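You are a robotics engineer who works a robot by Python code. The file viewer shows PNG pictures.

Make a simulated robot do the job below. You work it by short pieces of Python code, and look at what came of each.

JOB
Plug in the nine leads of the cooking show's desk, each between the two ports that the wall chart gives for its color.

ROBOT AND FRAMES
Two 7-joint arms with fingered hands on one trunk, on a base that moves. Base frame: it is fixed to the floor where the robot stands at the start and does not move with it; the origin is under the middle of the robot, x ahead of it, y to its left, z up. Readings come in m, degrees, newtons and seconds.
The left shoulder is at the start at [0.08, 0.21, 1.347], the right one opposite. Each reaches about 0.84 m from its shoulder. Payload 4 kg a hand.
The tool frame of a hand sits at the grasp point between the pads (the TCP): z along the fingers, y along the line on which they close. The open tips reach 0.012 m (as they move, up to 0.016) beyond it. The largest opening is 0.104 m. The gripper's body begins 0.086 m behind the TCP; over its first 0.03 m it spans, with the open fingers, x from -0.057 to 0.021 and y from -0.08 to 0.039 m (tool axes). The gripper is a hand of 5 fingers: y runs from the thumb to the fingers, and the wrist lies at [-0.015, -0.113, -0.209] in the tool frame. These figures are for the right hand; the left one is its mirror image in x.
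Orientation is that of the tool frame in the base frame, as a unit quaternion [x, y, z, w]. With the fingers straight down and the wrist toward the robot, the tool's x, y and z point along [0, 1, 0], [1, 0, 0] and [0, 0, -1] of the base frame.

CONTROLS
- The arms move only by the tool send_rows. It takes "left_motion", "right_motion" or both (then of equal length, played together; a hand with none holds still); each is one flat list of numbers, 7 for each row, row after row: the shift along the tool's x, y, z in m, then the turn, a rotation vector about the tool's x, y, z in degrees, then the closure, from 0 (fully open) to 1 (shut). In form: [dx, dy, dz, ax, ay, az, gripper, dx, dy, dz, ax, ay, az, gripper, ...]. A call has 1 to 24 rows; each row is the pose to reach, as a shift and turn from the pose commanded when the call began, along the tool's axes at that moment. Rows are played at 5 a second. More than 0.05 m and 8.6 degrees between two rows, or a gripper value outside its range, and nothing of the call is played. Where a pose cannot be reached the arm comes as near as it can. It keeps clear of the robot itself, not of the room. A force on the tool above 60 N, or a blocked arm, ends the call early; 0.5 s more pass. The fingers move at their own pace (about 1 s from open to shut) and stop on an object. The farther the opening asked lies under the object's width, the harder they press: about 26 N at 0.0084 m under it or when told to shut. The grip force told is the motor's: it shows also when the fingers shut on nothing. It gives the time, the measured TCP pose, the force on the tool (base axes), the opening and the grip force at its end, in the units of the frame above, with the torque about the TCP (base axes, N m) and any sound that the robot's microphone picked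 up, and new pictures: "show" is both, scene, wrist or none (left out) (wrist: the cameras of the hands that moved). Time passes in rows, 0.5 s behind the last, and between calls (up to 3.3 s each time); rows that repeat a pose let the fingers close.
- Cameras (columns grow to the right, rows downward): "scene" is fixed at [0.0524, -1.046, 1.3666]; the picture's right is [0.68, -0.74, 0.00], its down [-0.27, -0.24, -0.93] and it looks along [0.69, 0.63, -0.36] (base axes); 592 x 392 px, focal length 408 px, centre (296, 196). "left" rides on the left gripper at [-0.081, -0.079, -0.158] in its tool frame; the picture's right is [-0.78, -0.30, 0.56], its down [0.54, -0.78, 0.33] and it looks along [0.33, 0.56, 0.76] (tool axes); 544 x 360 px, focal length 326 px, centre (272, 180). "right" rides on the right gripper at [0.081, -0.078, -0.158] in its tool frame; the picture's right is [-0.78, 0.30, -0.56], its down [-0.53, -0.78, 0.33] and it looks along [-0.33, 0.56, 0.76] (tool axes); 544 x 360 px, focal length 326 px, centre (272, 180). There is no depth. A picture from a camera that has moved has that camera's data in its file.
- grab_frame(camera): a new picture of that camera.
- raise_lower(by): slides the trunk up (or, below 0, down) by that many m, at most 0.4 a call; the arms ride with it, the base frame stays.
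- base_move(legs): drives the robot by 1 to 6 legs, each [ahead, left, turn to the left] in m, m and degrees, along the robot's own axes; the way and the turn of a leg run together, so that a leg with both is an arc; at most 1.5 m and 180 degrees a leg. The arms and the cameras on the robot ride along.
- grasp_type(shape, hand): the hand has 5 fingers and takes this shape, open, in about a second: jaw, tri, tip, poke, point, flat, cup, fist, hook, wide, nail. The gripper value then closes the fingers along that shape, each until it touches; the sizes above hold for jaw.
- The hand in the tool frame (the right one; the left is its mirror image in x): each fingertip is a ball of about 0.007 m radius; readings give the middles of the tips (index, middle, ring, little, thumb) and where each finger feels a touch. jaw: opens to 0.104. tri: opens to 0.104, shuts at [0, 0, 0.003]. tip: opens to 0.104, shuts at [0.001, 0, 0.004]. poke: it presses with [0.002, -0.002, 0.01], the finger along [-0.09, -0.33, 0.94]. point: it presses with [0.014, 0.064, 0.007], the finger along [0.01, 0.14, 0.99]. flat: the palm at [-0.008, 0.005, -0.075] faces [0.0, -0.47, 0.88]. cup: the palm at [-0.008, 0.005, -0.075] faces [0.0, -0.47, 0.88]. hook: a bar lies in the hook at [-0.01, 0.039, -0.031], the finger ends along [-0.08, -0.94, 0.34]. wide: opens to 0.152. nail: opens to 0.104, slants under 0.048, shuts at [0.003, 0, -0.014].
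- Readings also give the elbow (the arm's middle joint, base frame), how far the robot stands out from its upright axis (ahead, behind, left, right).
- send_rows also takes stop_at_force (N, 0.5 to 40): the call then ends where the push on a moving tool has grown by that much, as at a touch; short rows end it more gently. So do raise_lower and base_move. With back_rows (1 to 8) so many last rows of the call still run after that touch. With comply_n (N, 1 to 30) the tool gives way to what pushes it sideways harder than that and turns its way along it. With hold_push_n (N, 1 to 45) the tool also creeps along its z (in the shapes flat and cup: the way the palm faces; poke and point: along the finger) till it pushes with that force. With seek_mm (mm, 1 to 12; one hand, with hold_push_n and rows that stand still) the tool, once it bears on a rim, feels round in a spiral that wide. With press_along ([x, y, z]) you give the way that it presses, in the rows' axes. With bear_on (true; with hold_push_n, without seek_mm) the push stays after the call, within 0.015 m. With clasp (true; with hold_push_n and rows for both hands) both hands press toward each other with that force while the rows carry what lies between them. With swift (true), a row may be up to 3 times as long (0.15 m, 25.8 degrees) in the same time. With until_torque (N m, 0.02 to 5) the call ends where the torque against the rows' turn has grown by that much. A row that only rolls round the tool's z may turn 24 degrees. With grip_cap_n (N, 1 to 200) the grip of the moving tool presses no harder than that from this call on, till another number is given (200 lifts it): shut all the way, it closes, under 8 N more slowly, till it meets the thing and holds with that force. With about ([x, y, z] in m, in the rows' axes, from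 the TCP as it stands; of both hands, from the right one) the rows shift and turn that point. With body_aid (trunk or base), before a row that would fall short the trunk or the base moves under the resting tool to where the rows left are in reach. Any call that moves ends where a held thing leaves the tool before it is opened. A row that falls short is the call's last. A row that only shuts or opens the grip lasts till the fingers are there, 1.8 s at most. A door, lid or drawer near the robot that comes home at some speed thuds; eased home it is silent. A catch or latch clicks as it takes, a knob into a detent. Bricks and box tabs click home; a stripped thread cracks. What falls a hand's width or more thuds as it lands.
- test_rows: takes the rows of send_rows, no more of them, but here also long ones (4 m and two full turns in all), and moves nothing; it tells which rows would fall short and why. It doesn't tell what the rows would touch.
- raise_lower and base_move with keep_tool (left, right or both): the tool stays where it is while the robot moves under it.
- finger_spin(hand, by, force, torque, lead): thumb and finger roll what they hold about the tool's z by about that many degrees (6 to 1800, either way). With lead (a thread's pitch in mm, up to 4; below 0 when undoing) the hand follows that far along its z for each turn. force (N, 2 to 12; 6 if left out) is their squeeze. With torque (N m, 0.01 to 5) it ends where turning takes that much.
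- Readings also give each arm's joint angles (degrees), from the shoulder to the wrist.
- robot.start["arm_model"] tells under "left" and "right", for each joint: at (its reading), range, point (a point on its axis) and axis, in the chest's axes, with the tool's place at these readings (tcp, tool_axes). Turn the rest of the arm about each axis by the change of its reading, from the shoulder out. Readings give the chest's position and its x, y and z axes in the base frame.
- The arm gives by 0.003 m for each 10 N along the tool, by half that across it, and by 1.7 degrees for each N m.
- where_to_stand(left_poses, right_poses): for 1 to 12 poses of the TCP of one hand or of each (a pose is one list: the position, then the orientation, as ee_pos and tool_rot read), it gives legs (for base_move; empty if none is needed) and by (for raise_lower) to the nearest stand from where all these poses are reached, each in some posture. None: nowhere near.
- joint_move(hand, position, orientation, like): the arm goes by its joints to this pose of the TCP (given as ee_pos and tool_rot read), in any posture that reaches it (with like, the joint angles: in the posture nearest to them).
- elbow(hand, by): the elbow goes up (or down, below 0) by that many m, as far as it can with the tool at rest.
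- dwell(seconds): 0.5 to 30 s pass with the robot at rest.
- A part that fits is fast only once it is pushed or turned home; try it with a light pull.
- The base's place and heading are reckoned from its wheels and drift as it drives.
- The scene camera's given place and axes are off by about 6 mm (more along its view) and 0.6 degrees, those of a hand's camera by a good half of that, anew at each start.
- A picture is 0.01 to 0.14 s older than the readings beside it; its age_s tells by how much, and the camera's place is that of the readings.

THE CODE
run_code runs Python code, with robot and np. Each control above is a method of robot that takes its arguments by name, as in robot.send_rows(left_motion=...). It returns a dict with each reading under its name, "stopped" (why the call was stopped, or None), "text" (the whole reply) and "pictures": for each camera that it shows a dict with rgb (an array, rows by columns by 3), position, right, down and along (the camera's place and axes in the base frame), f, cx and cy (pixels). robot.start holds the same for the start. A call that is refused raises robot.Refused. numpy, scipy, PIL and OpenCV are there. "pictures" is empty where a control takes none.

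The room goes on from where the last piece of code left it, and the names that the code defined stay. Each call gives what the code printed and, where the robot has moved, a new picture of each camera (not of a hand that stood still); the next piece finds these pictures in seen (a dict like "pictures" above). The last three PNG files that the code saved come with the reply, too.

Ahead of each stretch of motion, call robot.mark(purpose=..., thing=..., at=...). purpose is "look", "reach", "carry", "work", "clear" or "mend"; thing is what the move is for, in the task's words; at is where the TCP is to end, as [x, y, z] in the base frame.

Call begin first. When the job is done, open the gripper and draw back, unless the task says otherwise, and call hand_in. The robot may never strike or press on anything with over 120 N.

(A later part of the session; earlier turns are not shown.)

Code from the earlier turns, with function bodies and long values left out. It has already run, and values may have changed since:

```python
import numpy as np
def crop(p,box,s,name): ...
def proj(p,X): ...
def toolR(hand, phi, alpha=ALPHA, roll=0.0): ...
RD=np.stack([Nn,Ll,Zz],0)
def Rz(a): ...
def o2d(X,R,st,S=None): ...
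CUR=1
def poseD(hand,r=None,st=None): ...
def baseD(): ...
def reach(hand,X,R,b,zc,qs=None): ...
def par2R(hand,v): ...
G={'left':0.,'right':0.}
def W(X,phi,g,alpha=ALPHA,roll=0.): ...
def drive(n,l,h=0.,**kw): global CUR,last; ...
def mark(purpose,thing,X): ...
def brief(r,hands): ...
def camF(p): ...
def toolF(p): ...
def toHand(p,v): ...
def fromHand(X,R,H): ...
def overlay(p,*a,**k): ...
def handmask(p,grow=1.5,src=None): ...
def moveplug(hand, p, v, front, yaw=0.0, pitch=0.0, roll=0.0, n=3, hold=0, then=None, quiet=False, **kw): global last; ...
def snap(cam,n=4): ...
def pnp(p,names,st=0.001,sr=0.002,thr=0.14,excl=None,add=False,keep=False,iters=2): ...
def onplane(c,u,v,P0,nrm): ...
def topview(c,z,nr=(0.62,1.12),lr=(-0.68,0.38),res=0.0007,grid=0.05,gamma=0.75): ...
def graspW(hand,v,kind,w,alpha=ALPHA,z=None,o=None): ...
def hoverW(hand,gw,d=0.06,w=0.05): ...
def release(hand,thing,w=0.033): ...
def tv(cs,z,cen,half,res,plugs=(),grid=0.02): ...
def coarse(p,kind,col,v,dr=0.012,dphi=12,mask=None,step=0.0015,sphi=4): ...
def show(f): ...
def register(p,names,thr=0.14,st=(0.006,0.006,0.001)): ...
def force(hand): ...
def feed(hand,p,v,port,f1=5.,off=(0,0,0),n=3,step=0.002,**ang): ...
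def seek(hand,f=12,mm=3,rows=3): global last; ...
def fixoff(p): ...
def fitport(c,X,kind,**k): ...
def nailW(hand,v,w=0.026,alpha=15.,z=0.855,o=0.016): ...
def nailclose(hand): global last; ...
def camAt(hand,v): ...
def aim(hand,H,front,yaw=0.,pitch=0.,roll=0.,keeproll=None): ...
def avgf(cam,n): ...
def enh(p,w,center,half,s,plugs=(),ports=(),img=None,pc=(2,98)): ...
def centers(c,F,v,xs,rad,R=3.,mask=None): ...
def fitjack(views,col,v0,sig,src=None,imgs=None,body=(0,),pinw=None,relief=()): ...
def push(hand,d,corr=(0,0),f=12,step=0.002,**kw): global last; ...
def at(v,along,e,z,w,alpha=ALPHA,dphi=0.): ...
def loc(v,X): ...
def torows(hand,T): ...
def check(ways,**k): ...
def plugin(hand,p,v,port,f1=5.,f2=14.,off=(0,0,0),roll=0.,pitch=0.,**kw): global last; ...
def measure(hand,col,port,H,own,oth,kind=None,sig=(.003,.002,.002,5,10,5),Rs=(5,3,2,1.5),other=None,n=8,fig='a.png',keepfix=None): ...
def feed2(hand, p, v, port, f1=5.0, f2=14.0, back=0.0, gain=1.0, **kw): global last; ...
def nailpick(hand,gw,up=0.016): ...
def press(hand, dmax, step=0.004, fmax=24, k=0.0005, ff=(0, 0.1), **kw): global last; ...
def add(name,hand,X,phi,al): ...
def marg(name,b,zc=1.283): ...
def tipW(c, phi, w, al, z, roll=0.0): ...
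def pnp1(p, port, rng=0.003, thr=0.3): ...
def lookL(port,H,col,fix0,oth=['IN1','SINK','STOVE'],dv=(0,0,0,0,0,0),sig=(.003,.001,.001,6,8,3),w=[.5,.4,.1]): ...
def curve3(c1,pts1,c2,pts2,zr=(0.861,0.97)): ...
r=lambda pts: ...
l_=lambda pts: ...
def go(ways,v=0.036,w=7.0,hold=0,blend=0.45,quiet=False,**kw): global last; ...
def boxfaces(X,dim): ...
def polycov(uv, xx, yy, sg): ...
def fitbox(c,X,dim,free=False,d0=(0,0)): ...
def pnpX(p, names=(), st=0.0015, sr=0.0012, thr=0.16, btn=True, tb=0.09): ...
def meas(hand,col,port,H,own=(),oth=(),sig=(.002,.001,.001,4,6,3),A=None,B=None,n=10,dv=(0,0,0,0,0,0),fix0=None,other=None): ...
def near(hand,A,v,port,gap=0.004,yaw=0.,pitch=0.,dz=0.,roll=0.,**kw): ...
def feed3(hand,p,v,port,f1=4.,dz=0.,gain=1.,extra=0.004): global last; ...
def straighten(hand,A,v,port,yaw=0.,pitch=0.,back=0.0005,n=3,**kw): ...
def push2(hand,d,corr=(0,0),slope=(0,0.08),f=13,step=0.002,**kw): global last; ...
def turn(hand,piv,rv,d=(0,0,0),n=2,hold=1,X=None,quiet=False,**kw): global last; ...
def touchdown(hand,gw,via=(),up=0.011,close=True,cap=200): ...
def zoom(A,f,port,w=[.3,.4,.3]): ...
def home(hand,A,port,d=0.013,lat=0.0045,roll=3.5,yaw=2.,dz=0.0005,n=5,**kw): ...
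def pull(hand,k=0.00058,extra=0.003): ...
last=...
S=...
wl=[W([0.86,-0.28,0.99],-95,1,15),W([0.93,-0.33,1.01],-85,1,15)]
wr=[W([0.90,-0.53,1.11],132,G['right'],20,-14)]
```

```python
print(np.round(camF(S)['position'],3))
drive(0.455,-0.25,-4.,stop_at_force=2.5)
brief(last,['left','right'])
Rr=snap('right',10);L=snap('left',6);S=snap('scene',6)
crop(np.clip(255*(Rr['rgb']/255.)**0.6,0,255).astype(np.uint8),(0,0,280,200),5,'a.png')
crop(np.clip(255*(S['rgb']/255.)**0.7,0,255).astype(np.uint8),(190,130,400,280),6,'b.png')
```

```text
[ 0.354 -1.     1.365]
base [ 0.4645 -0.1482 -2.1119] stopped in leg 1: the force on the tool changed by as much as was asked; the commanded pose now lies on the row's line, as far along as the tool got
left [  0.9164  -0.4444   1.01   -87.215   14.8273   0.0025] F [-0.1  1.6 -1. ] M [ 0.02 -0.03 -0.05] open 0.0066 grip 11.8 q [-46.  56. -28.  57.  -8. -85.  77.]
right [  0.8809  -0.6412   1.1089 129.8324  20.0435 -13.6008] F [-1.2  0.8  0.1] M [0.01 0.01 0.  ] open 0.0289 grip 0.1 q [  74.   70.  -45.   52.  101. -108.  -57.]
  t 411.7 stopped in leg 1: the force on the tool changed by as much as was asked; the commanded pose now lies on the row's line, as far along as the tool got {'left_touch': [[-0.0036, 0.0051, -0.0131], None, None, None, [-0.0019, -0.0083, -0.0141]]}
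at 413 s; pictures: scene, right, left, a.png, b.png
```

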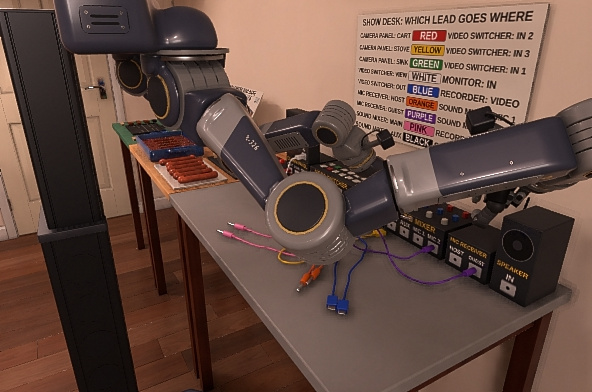

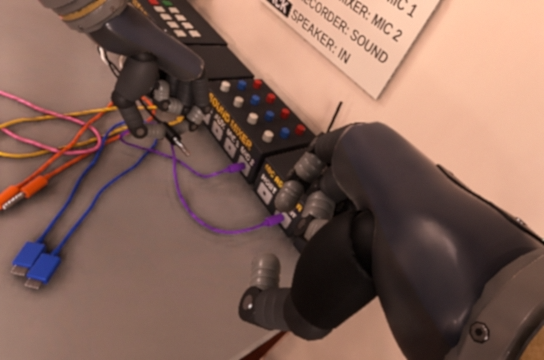

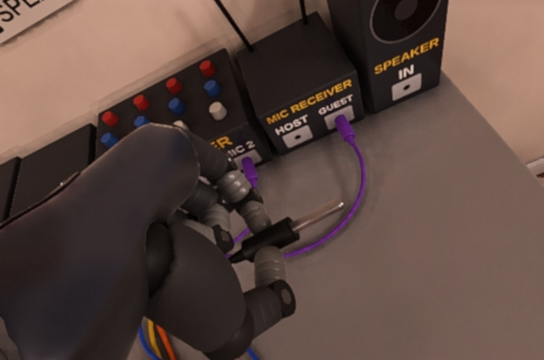

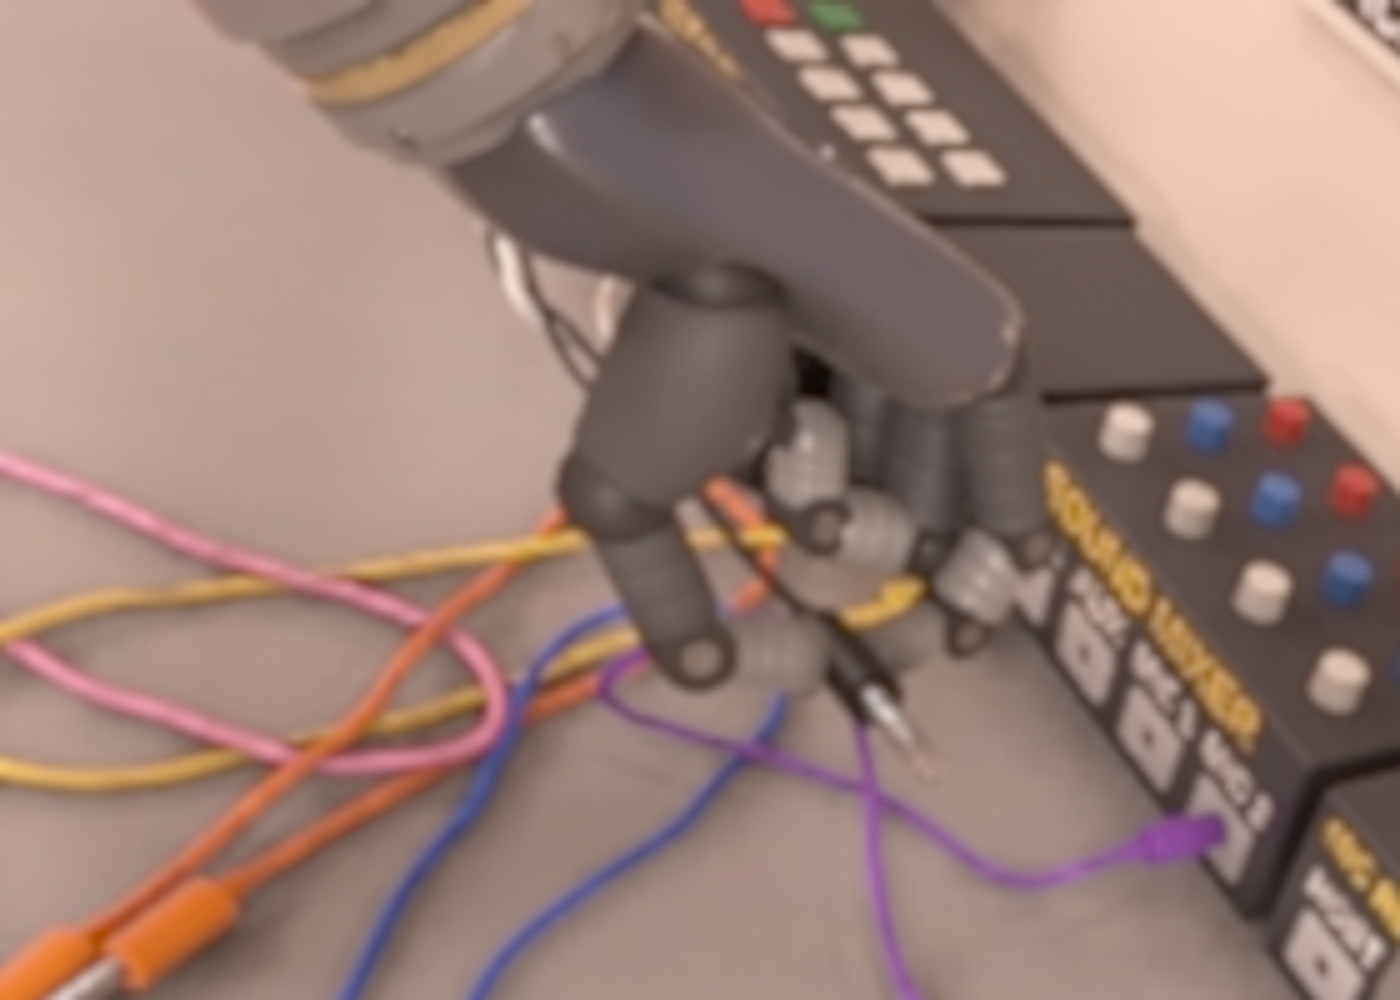

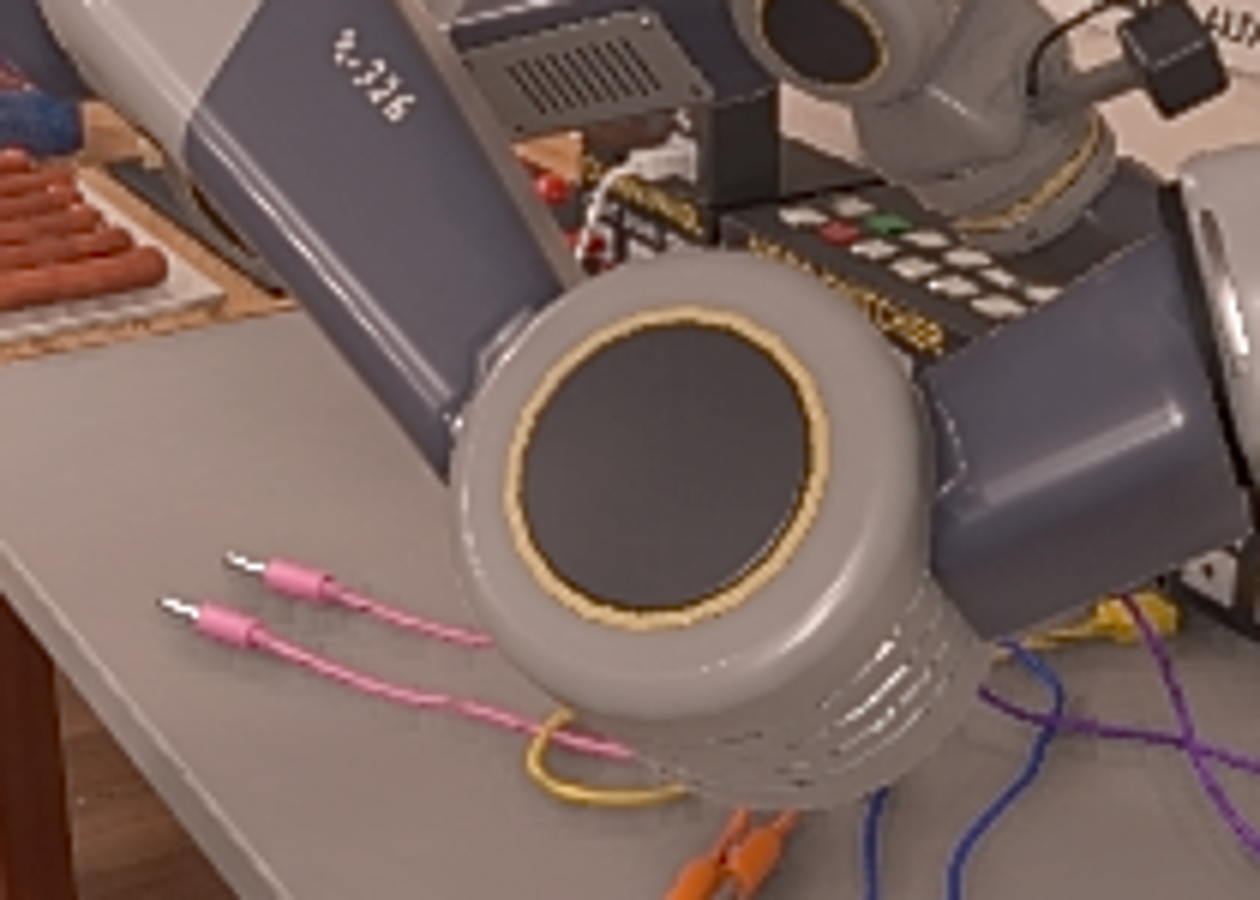

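```python
print([k for k in last.keys() if 'left' in k or 'chest' in k])
def segd(p,q,a,b):
    t=np.linspace(0,1,40)[:,None];P=p+(q-p)*t;d=b-a;u=np.clip(((P-a)@d)/(d@d),0,1)[:,None];return np.linalg.norm(P-(a+u*d),axis=1).min()
def armcaps(hand,w=None,b=None):
    b=baseD() if b is None else b;s=1 if hand=='left' else -1
    X,R=poseD(hand) if w is None else (w[:3],par2R(hand,w))
    sh=np.array([b[0],b[1],1.283])+Rz(np.radians(b[2]))@[0.08,s*0.21,0.0]
    el=o2d(np.array(last[hand+'_elbow']),None,CUR)[0] if w is None else reach(hand,X,R,b,1.283)[3]
    wr=X+R@[s*0.015,-0.113,-0.209];pm=X+R@[s*0.015,-0.01,-0.07]
    return [(sh,el,0.065),(el,wr,0.06),(wr,pm,0.055),(pm,X+R@[0,0,-0.02],0.045)]
caps=armcaps('left');print([(np.round(a,2),np.round(b_,2)) for a,b_,r in caps])
P=[np.array(x) for x in ([0.90,-0.03,0.91],[0.97,-0.1,0.88],[0.88,0.03,0.9],[1.03,0.1,0.89])]
out=[]
for n in (0.68,0.74,0.8):
 for l in (-0.45,-0.55,-0.65):
  for z in (0.96,1.02):
   for phi in (105,120,135):
    for al,ro in ((35,-15),(35,-25),(50,-15)):
        w=W([n,l,z],phi,0.7,al,ro);c=camAt('right',w);uv=np.array([proj(c,x) for x in P])
        if uv[:,0].min()<20 or uv[:,1].min()<15 or uv[:,0].max()>290 or uv[:,1].max()>240: continue
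        vis=[min(segd(c['position'],x,a,b_)-r for a,b_,r in caps) for x in P]
        if min(vis[:3])<0.0: continue
        q,e,m,el=reach('right',w[:3],par2R('right',w),baseD(),1.283)
        if e<5e-4 and m>5: out.append((n,l,z,phi,al,ro,int(m),np.round(vis,2).tolist(),np.round(el,2).tolist(),np.round(uv[0]).tolist()))
for o in out: print(o)
```

```text
['left_ee_pos', 'left_tool_rot', 'left_wrist_force', 'left_moment', 'left_opening', 'left_grip_force', 'left_shape', 'left_fingertips', 'left_touch', 'left_joint angles', 'left_elbow', 'trunk travel left (down, up)', 'chest position', 'chest axes']
[(array([0.55, 0.06, 1.28]), array([ 0.72, -0.11,  1.1 ])), (array([ 0.72, -0.11,  1.1 ]), array([ 0.8 , -0.38,  1.21])), (array([ 0.8 , -0.38,  1.21]), array([ 0.9 , -0.41,  1.07])), (array([ 0.9 , -0.41,  1.07]), array([ 0.92, -0.44,  1.03]))]
(0.74, -0.55, 0.96, 135, 35, -15, 7, [0.08, 0.06, 0.09, 0.05], [0.47, -0.59, 1.09], [212.0, 37.0])
(0.74, -0.55, 1.02, 135, 35, -15, 7, [0.06, 0.04, 0.07, 0.03], [0.46, -0.61, 1.13], [213.0, 67.0])
(0.8, -0.45, 0.96, 135, 35, -15, 9, [0.05, 0.04, 0.06, 0.03], [0.52, -0.52, 1.03], [199.0, 58.0])
(0.8, -0.45, 0.96, 135, 35, -25, 6, [0.07, 0.06, 0.08, 0.05], [0.52, -0.5, 1.02], [198.0, 96.0])
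(0.8, -0.45, 0.96, 135, 50, -15, 10, [0.04, 0.03, 0.05, 0.02], [0.54, -0.57, 1.07], [228.0, 89.0])
(0.8, -0.45, 1.02, 120, 35, -15, 5, [0.04, 0.03, 0.05, 0.02], [0.52, -0.48, 1.01], [134.0, 98.0])
(0.8, -0.45, 1.02, 120, 50, -15, 8, [0.04, 0.02, 0.04, 0.01], [0.52, -0.52, 1.03], [176.0, 137.0])
(0.8, -0.45, 1.02, 135, 35, -15, 13, [0.03, 0.02, 0.03, 0.0], [0.51, -0.57, 1.07], [201.0, 92.0])
(0.8, -0.45, 1.02, 135, 35, -25, 9, [0.05, 0.04, 0.06, 0.02], [0.51, -0.54, 1.04], [197.0, 128.0])
(0.8, -0.45, 1.02, 135, 50, -15, 11, [0.02, 0.01, 0.02, -0.01], [0.53, -0.59, 1.09], [235.0, 120.0])
(0.8, -0.55, 0.96, 105, 50, -15, 5, [0.07, 0.06, 0.08, 0.05], [0.53, -0.51, 1.02], [69.0, 121.0])
(0.8, -0.55, 0.96, 120, 35, -15, 7, [0.07, 0.05, 0.08, 0.04], [0.52, -0.54, 1.04], [100.0, 43.0])
(0.8, -0.55, 0.96, 120, 35, -25, 5, [0.09, 0.07, 0.1, 0.06], [0.52, -0.52, 1.03], [103.0, 79.0])
(0.8, -0.55, 0.96, 120, 50, -15, 5, [0.06, 0.04, 0.07, 0.03], [0.53, -0.57, 1.07], [144.0, 95.0])
(0.8, -0.55, 0.96, 135, 35, -15, 9, [0.05, 0.04, 0.06, 0.02], [0.53, -0.6, 1.1], [182.0, 39.0])
(0.8, -0.55, 0.96, 135, 35, -25, 5, [0.07, 0.05, 0.08, 0.04], [0.53, -0.59, 1.08], [181.0, 80.0])
(0.8, -0.55, 1.02, 105, 50, -15, 6, [0.05, 0.03, 0.06, 0.02], [0.51, -0.53, 1.04], [85.0, 150.0])
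(0.8, -0.55, 1.02, 120, 35, -15, 9, [0.04, 0.03, 0.05, 0.01], [0.5, -0.57, 1.07], [109.0, 77.0])
(0.8, -0.55, 1.02, 120, 35, -25, 7, [0.06, 0.05, 0.07, 0.03], [0.51, -0.55, 1.05], [107.0, 111.0])
(0.8, -0.55, 1.02, 120, 50, -15, 7, [0.04, 0.02, 0.04, 0.0], [0.52, -0.59, 1.09], [155.0, 123.0])
(0.8, -0.55, 1.02, 135, 35, -15, 9, [0.03, 0.02, 0.04, -0.0], [0.52, -0.62, 1.13], [184.0, 70.0])
(0.8, -0.55, 1.02, 135, 35, -25, 6, [0.05, 0.03, 0.06, 0.02], [0.52, -0.6, 1.11], [181.0, 110.0])
(0.8, -0.65, 1.02, 120, 35, -15, 5, [0.05, 0.03, 0.05, 0.01], [0.53, -0.62, 1.13], [87.0, 59.0])
at 413 s; pictures: none, as the robot has not moved
```

```python
wr=[W([0.765,-0.565,1.02],128,G['right'],35,-17)]
mark('look','black lead wound round the white and green leads',wr[0])
if check({'right':wr}):
    go({'right':wr})
    print('left F',np.round(RD@last.get('left_mean force',last['left_wrist_force']),1))
    Rr=snap('right',12);S=snap('scene',8)
    crop(np.clip(255*(Rr['rgb']/255.)**0.6,0,255).astype(np.uint8),(100,10,300,150),8,'a.png')
    crop(np.clip(255*(S['rgb']/255.)**0.7,0,255).astype(np.uint8),(190,130,400,280),6,'b.png')
```

```text
7 rows: ['every row is in reach']
right [  0.7668  -0.5631   1.0191 128.0426  34.6697 -17.0679] F [-0.6  1.2 -0.2] M [ 0.01  0.04 -0.01] open 0.0289 grip 0.1 q [  95.   50.  -60.   72.  106. -112.  -53.]
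  t 414.6  {'left_touch': [[-0.0035, 0.0051, -0.0131], None, None, None, [-0.0027, -0.0079, -0.0142]]}
left F [ 0.4  0.4 -1.5]
at 415 s; pictures: scene, right, a.png, b.png
```

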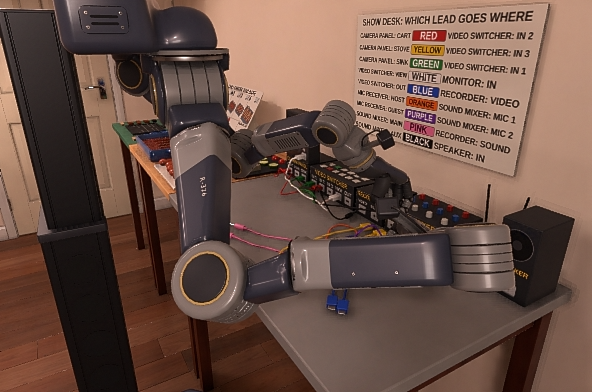

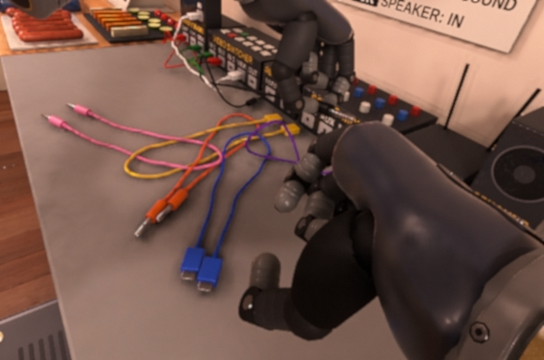

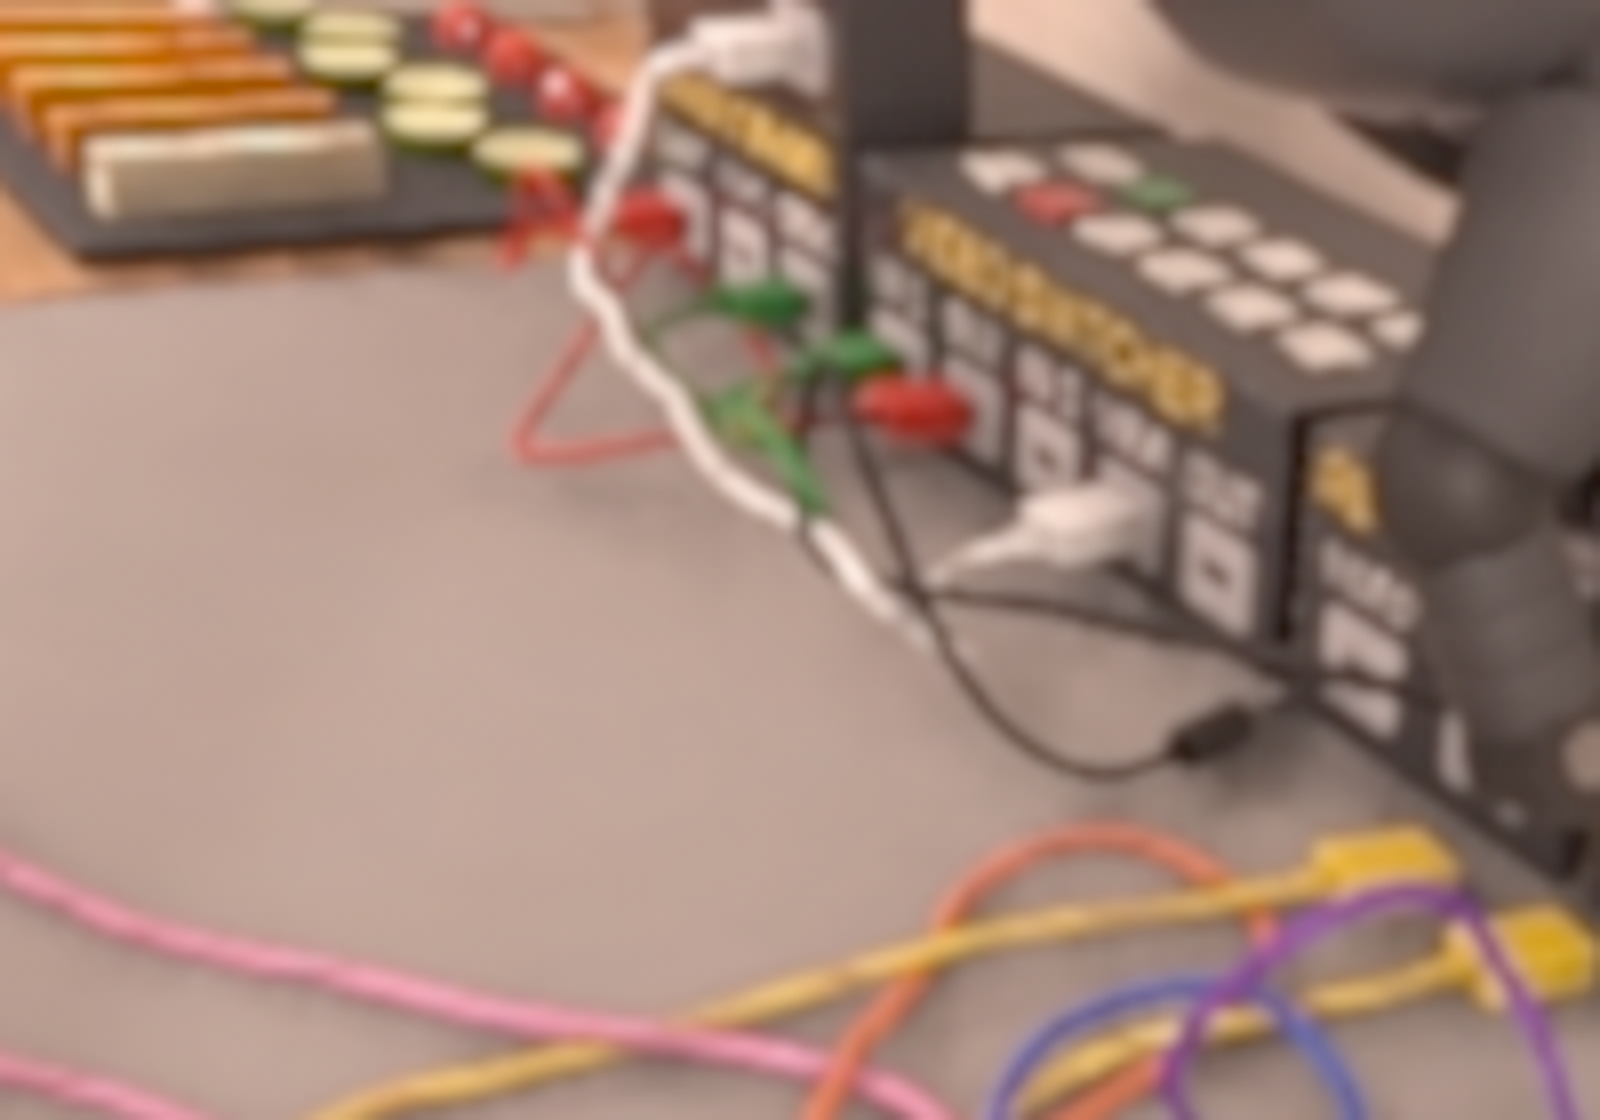

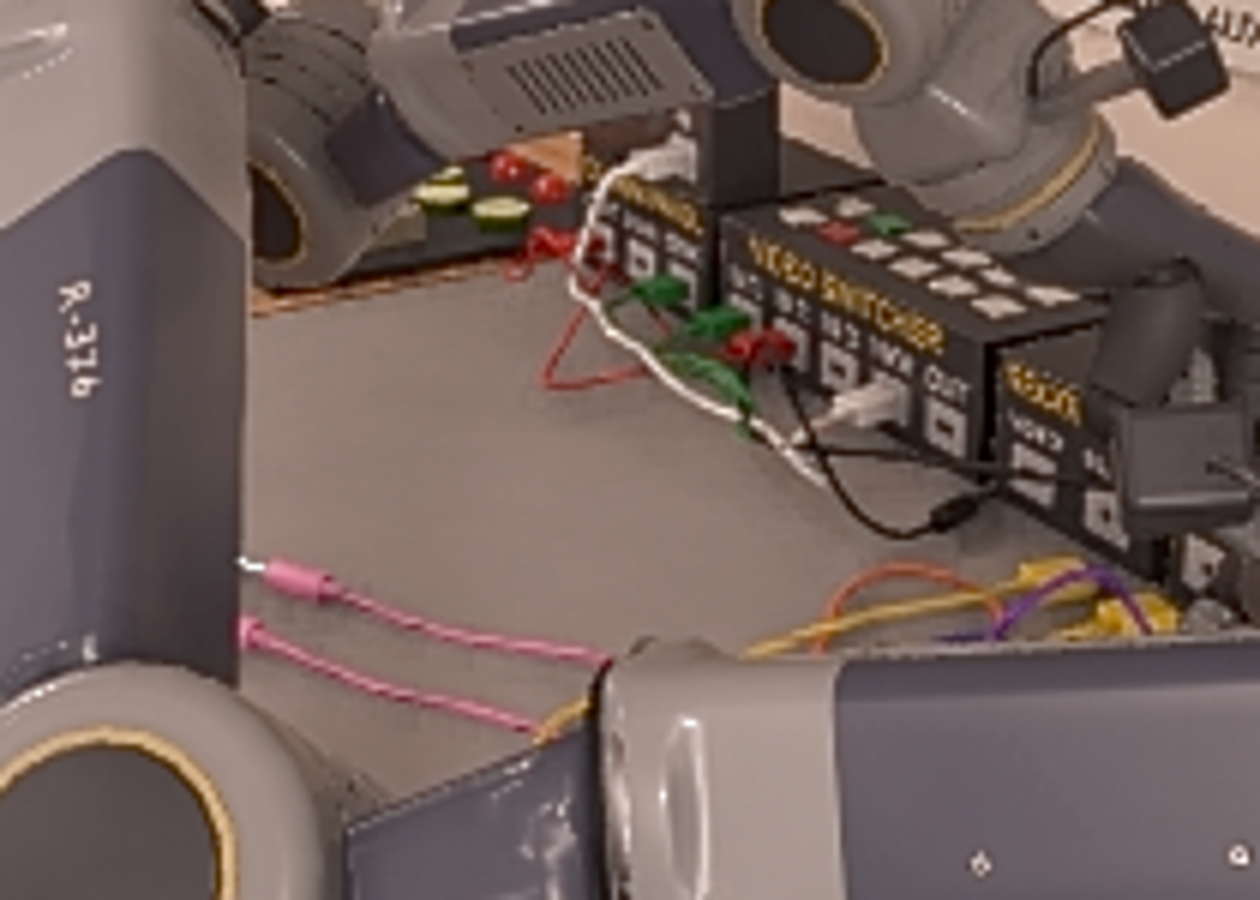

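```python
mark('carry','black lead, drawn free of the green and white leads',[0.88,-0.68,1.01])
drive(0.452,-0.35,-7.,stop_at_force=3.0)
brief(last,['left','right'])
Rr=snap('right',12);S=snap('scene',8)
crop(np.clip(255*(Rr['rgb']/255.)**0.6,0,255).astype(np.uint8),(120,0,320,140),8,'a.png')
crop(np.clip(255*(S['rgb']/255.)**0.7,0,255).astype(np.uint8),(230,130,440,280),6,'b.png')
```

```text
base [ 0.4617 -0.2604 -4.8119] stopped in leg 1: the force on the tool changed by as much as was asked; the commanded pose now lies on the row's line, as far along as the tool got
left [  0.896   -0.5842   1.0113 -90.2685  14.8017  -0.0165] F [-1.4  1.8 -0.4] M [-0.02  0.    0.  ] open 0.0066 grip 15.8 q [-46.  56. -28.  58.  -8. -85.  76.]
right [  0.7389  -0.696    1.0173 125.1571  34.7829 -16.9876] F [ 0.2  0.6 -0.8] M [ 0.02  0.03 -0.02] open 0.0289 grip 0.1 q [  95.   50.  -60.   72.  106. -112.  -53.]
  t 418.7 stopped in leg 1: the force on the tool changed by as much as was asked; the commanded pose now lies on the row's line, as far along as the tool got {'left_touch': [[-0.003, 0.0048, -0.0121], None, None, None, [-0.0015, -0.0083, -0.0139]]}
at 419 s; pictures: scene, right, left, a.png, b.png
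```

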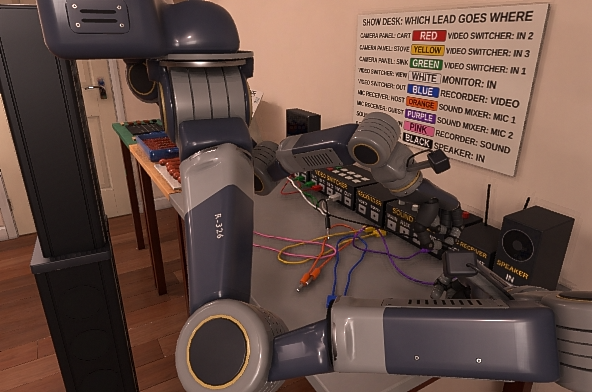

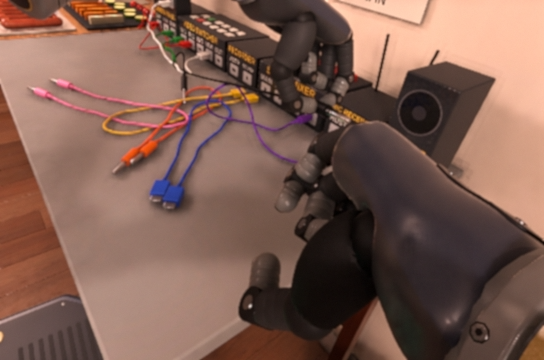

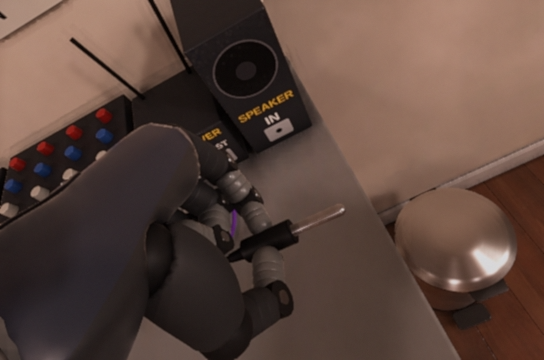

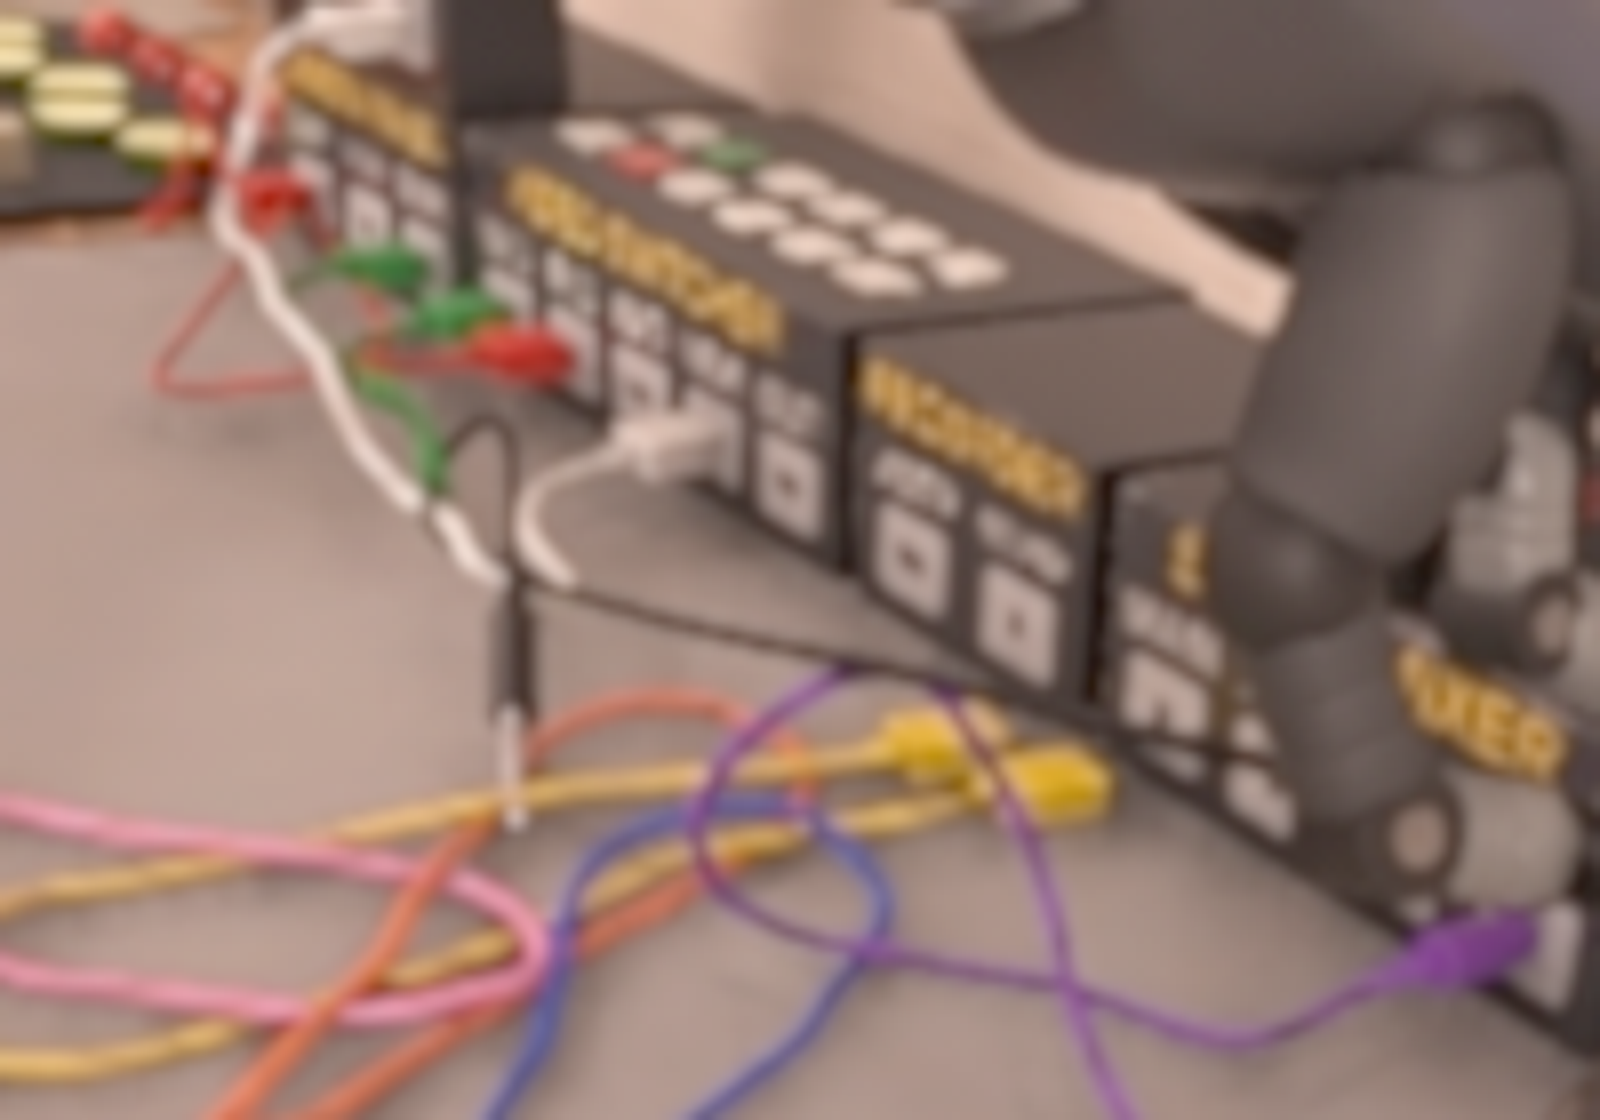

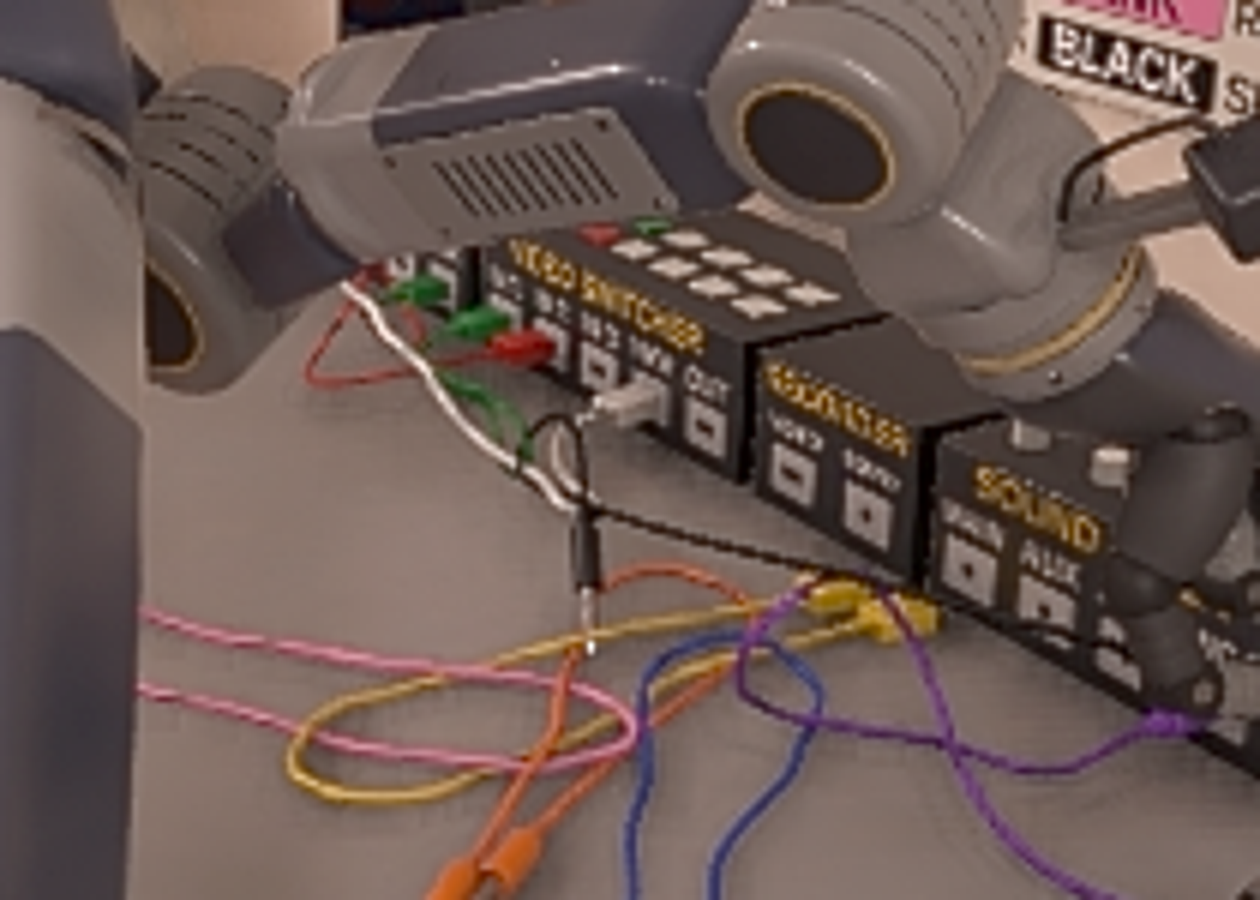

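```python
drive(0.45,-0.36,-8.,stop_at_force=3.0)
brief(last,['left','right'])
Rr=snap('right',12);S=snap('scene',8)
crop(np.clip(255*(Rr['rgb']/255.)**0.6,0,255).astype(np.uint8),(120,0,280,112),9,'a.png')
crop(np.clip(255*(S['rgb']/255.)**0.7,0,255).astype(np.uint8),(270,160,410,260),9,'b.png')
```

```text
base [ 0.461  -0.2857 -5.8119] stopped in leg 1: the force on the tool changed by as much as was asked; the commanded pose now lies on the row's line, as far along as the tool got
left [  0.8903  -0.6097   1.0102 -90.9406  14.7426  -0.0228] F [-0.   1.5 -0.9] M [-0.04  0.03 -0.01] open 0.0068 grip 14.3 q [-45.  56. -28.  58.  -8. -85.  76.]
right [  0.7315  -0.7218   1.0194 124.5456  34.8523 -16.9713] F [-1.   0.7  0.2] M [ 0.01  0.02 -0.02] open 0.0289 grip 0.1 q [  95.   50.  -60.   72.  106. -112.  -53.]
  t 421.3 stopped in leg 1: the force on the tool changed by as much as was asked; the commanded pose now lies on the row's line, as far along as the tool got {'left_touch': [[-0.002, 0.005, -0.0123], None, None, None, [-0.0026, -0.0081, -0.0135]]}
at 423 s; pictures: scene, right, left, a.png, b.png
```

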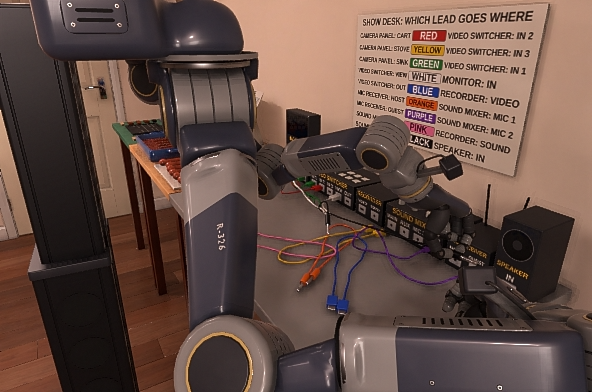

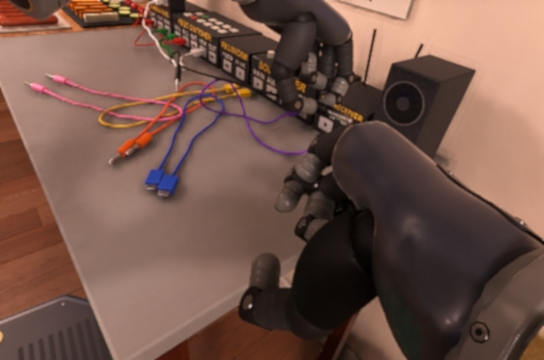

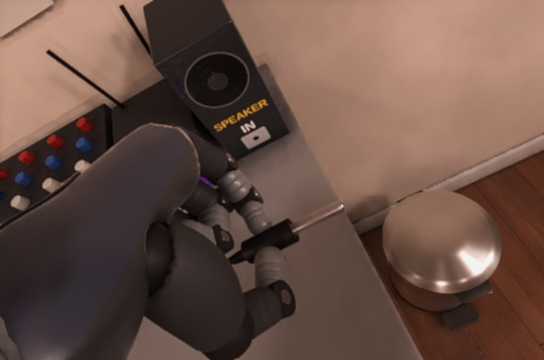

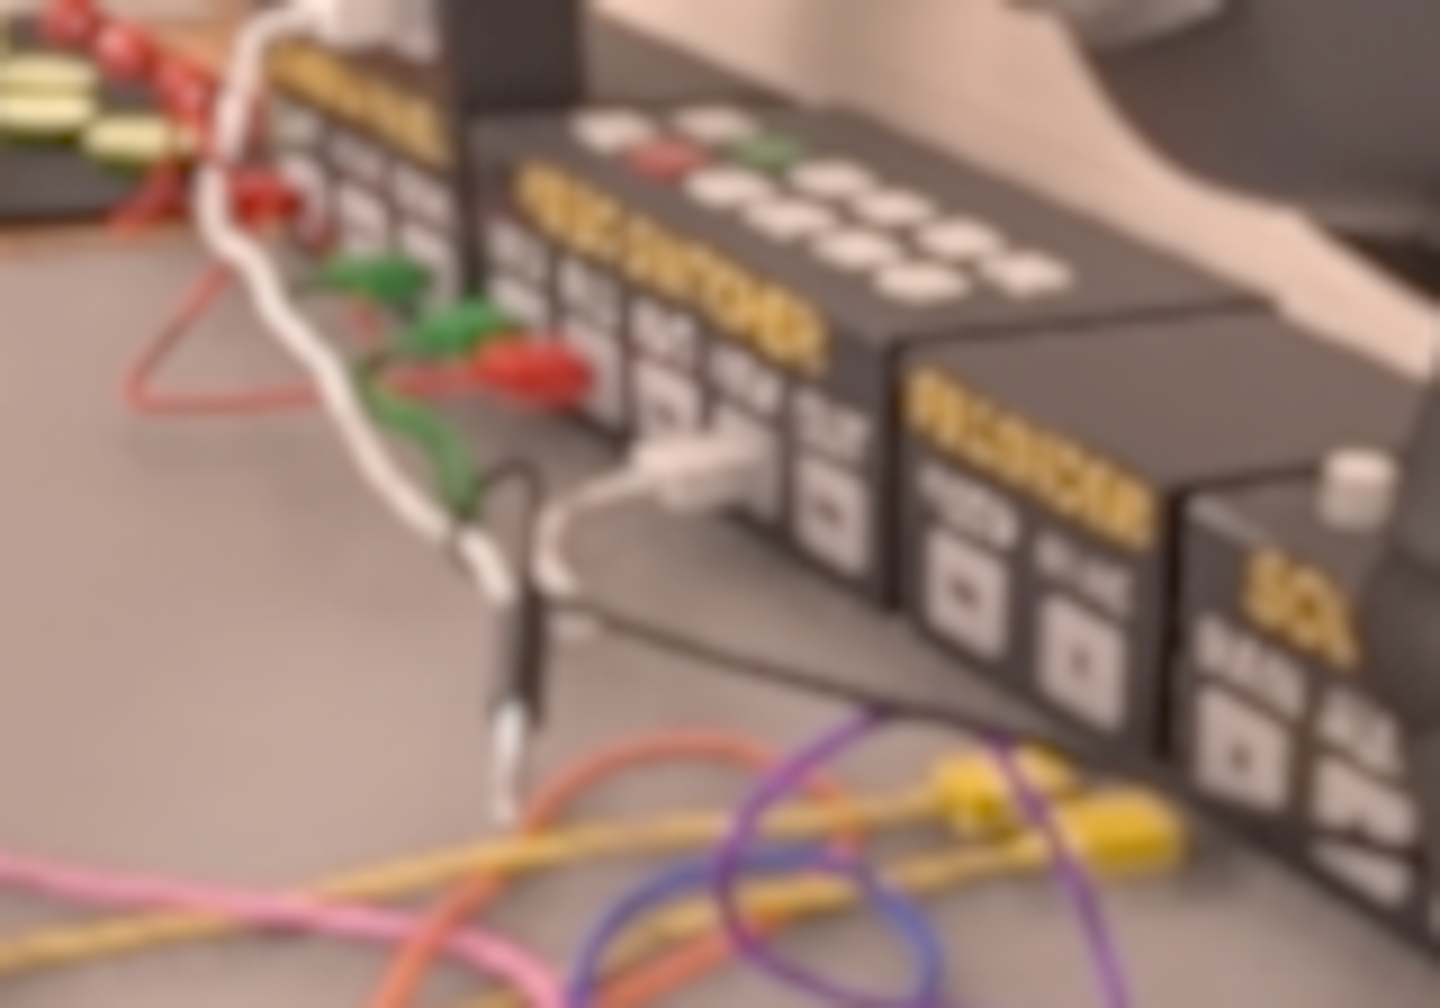

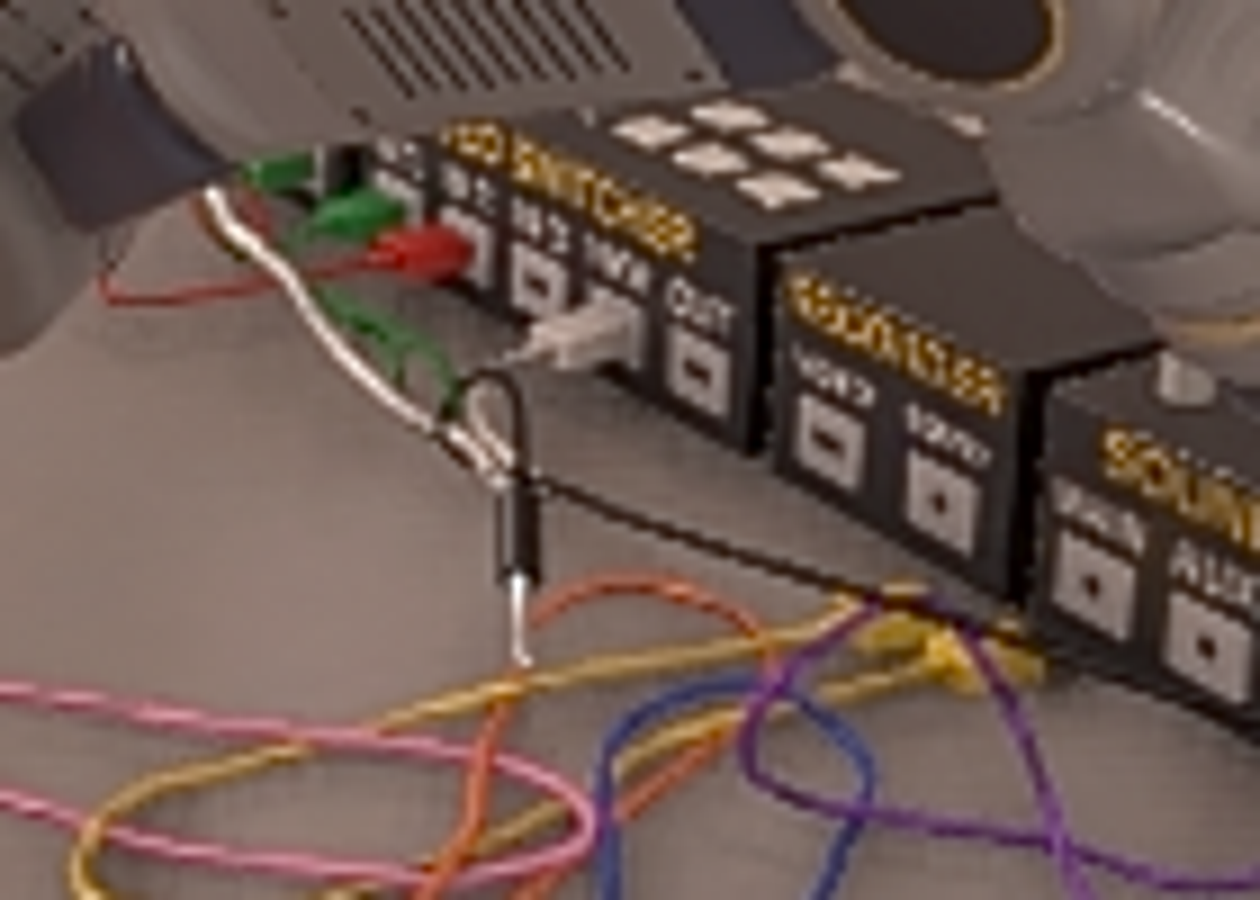

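```python
drive(0.45,-0.362,-8.,stop_at_force=4.5)
brief(last,['left','right'])
Rr=snap('right',12);S=snap('scene',8)
crop(np.clip(255*(Rr['rgb']/255.)**0.6,0,255).astype(np.uint8),(110,0,270,112),9,'a.png')
crop(np.clip(255*(S['rgb']/255.)**0.7,0,255).astype(np.uint8),(270,160,410,260),9,'b.png')
```

```text
base [ 0.4556 -0.3134 -6.7119] stopped in leg 1: the force on the tool changed by as much as was asked; the commanded pose now lies on the row's line, as far along as the tool got
left [  0.8845  -0.6389   1.0098 -91.5957  14.7554  -0.0993] F [ 0.7  2.8 -0.2] M [-0.06  0.05 -0.01] open 0.0063 grip 16.0 q [-45.  56. -28.  58.  -8. -85.  76.]
right [  0.7225  -0.7496   1.0192 123.8312  34.7389 -17.0547] F [-0.3 -0.4 -1.2] M [0.02 0.01 0.  ] open 0.0289 grip 0.1 q [  95.   50.  -60.   72.  106. -112.  -53.]
  t 428.4 stopped in leg 1: the force on the tool changed by as much as was asked; the commanded pose now lies on the row's line, as far along as the tool got {'left_touch': [[-0.0021, 0.0054, -0.0111], None, None, None, [-0.0027, -0.0079, -0.0121]]}
at 430 s; pictures: scene, right, left, a.png, b.png
```

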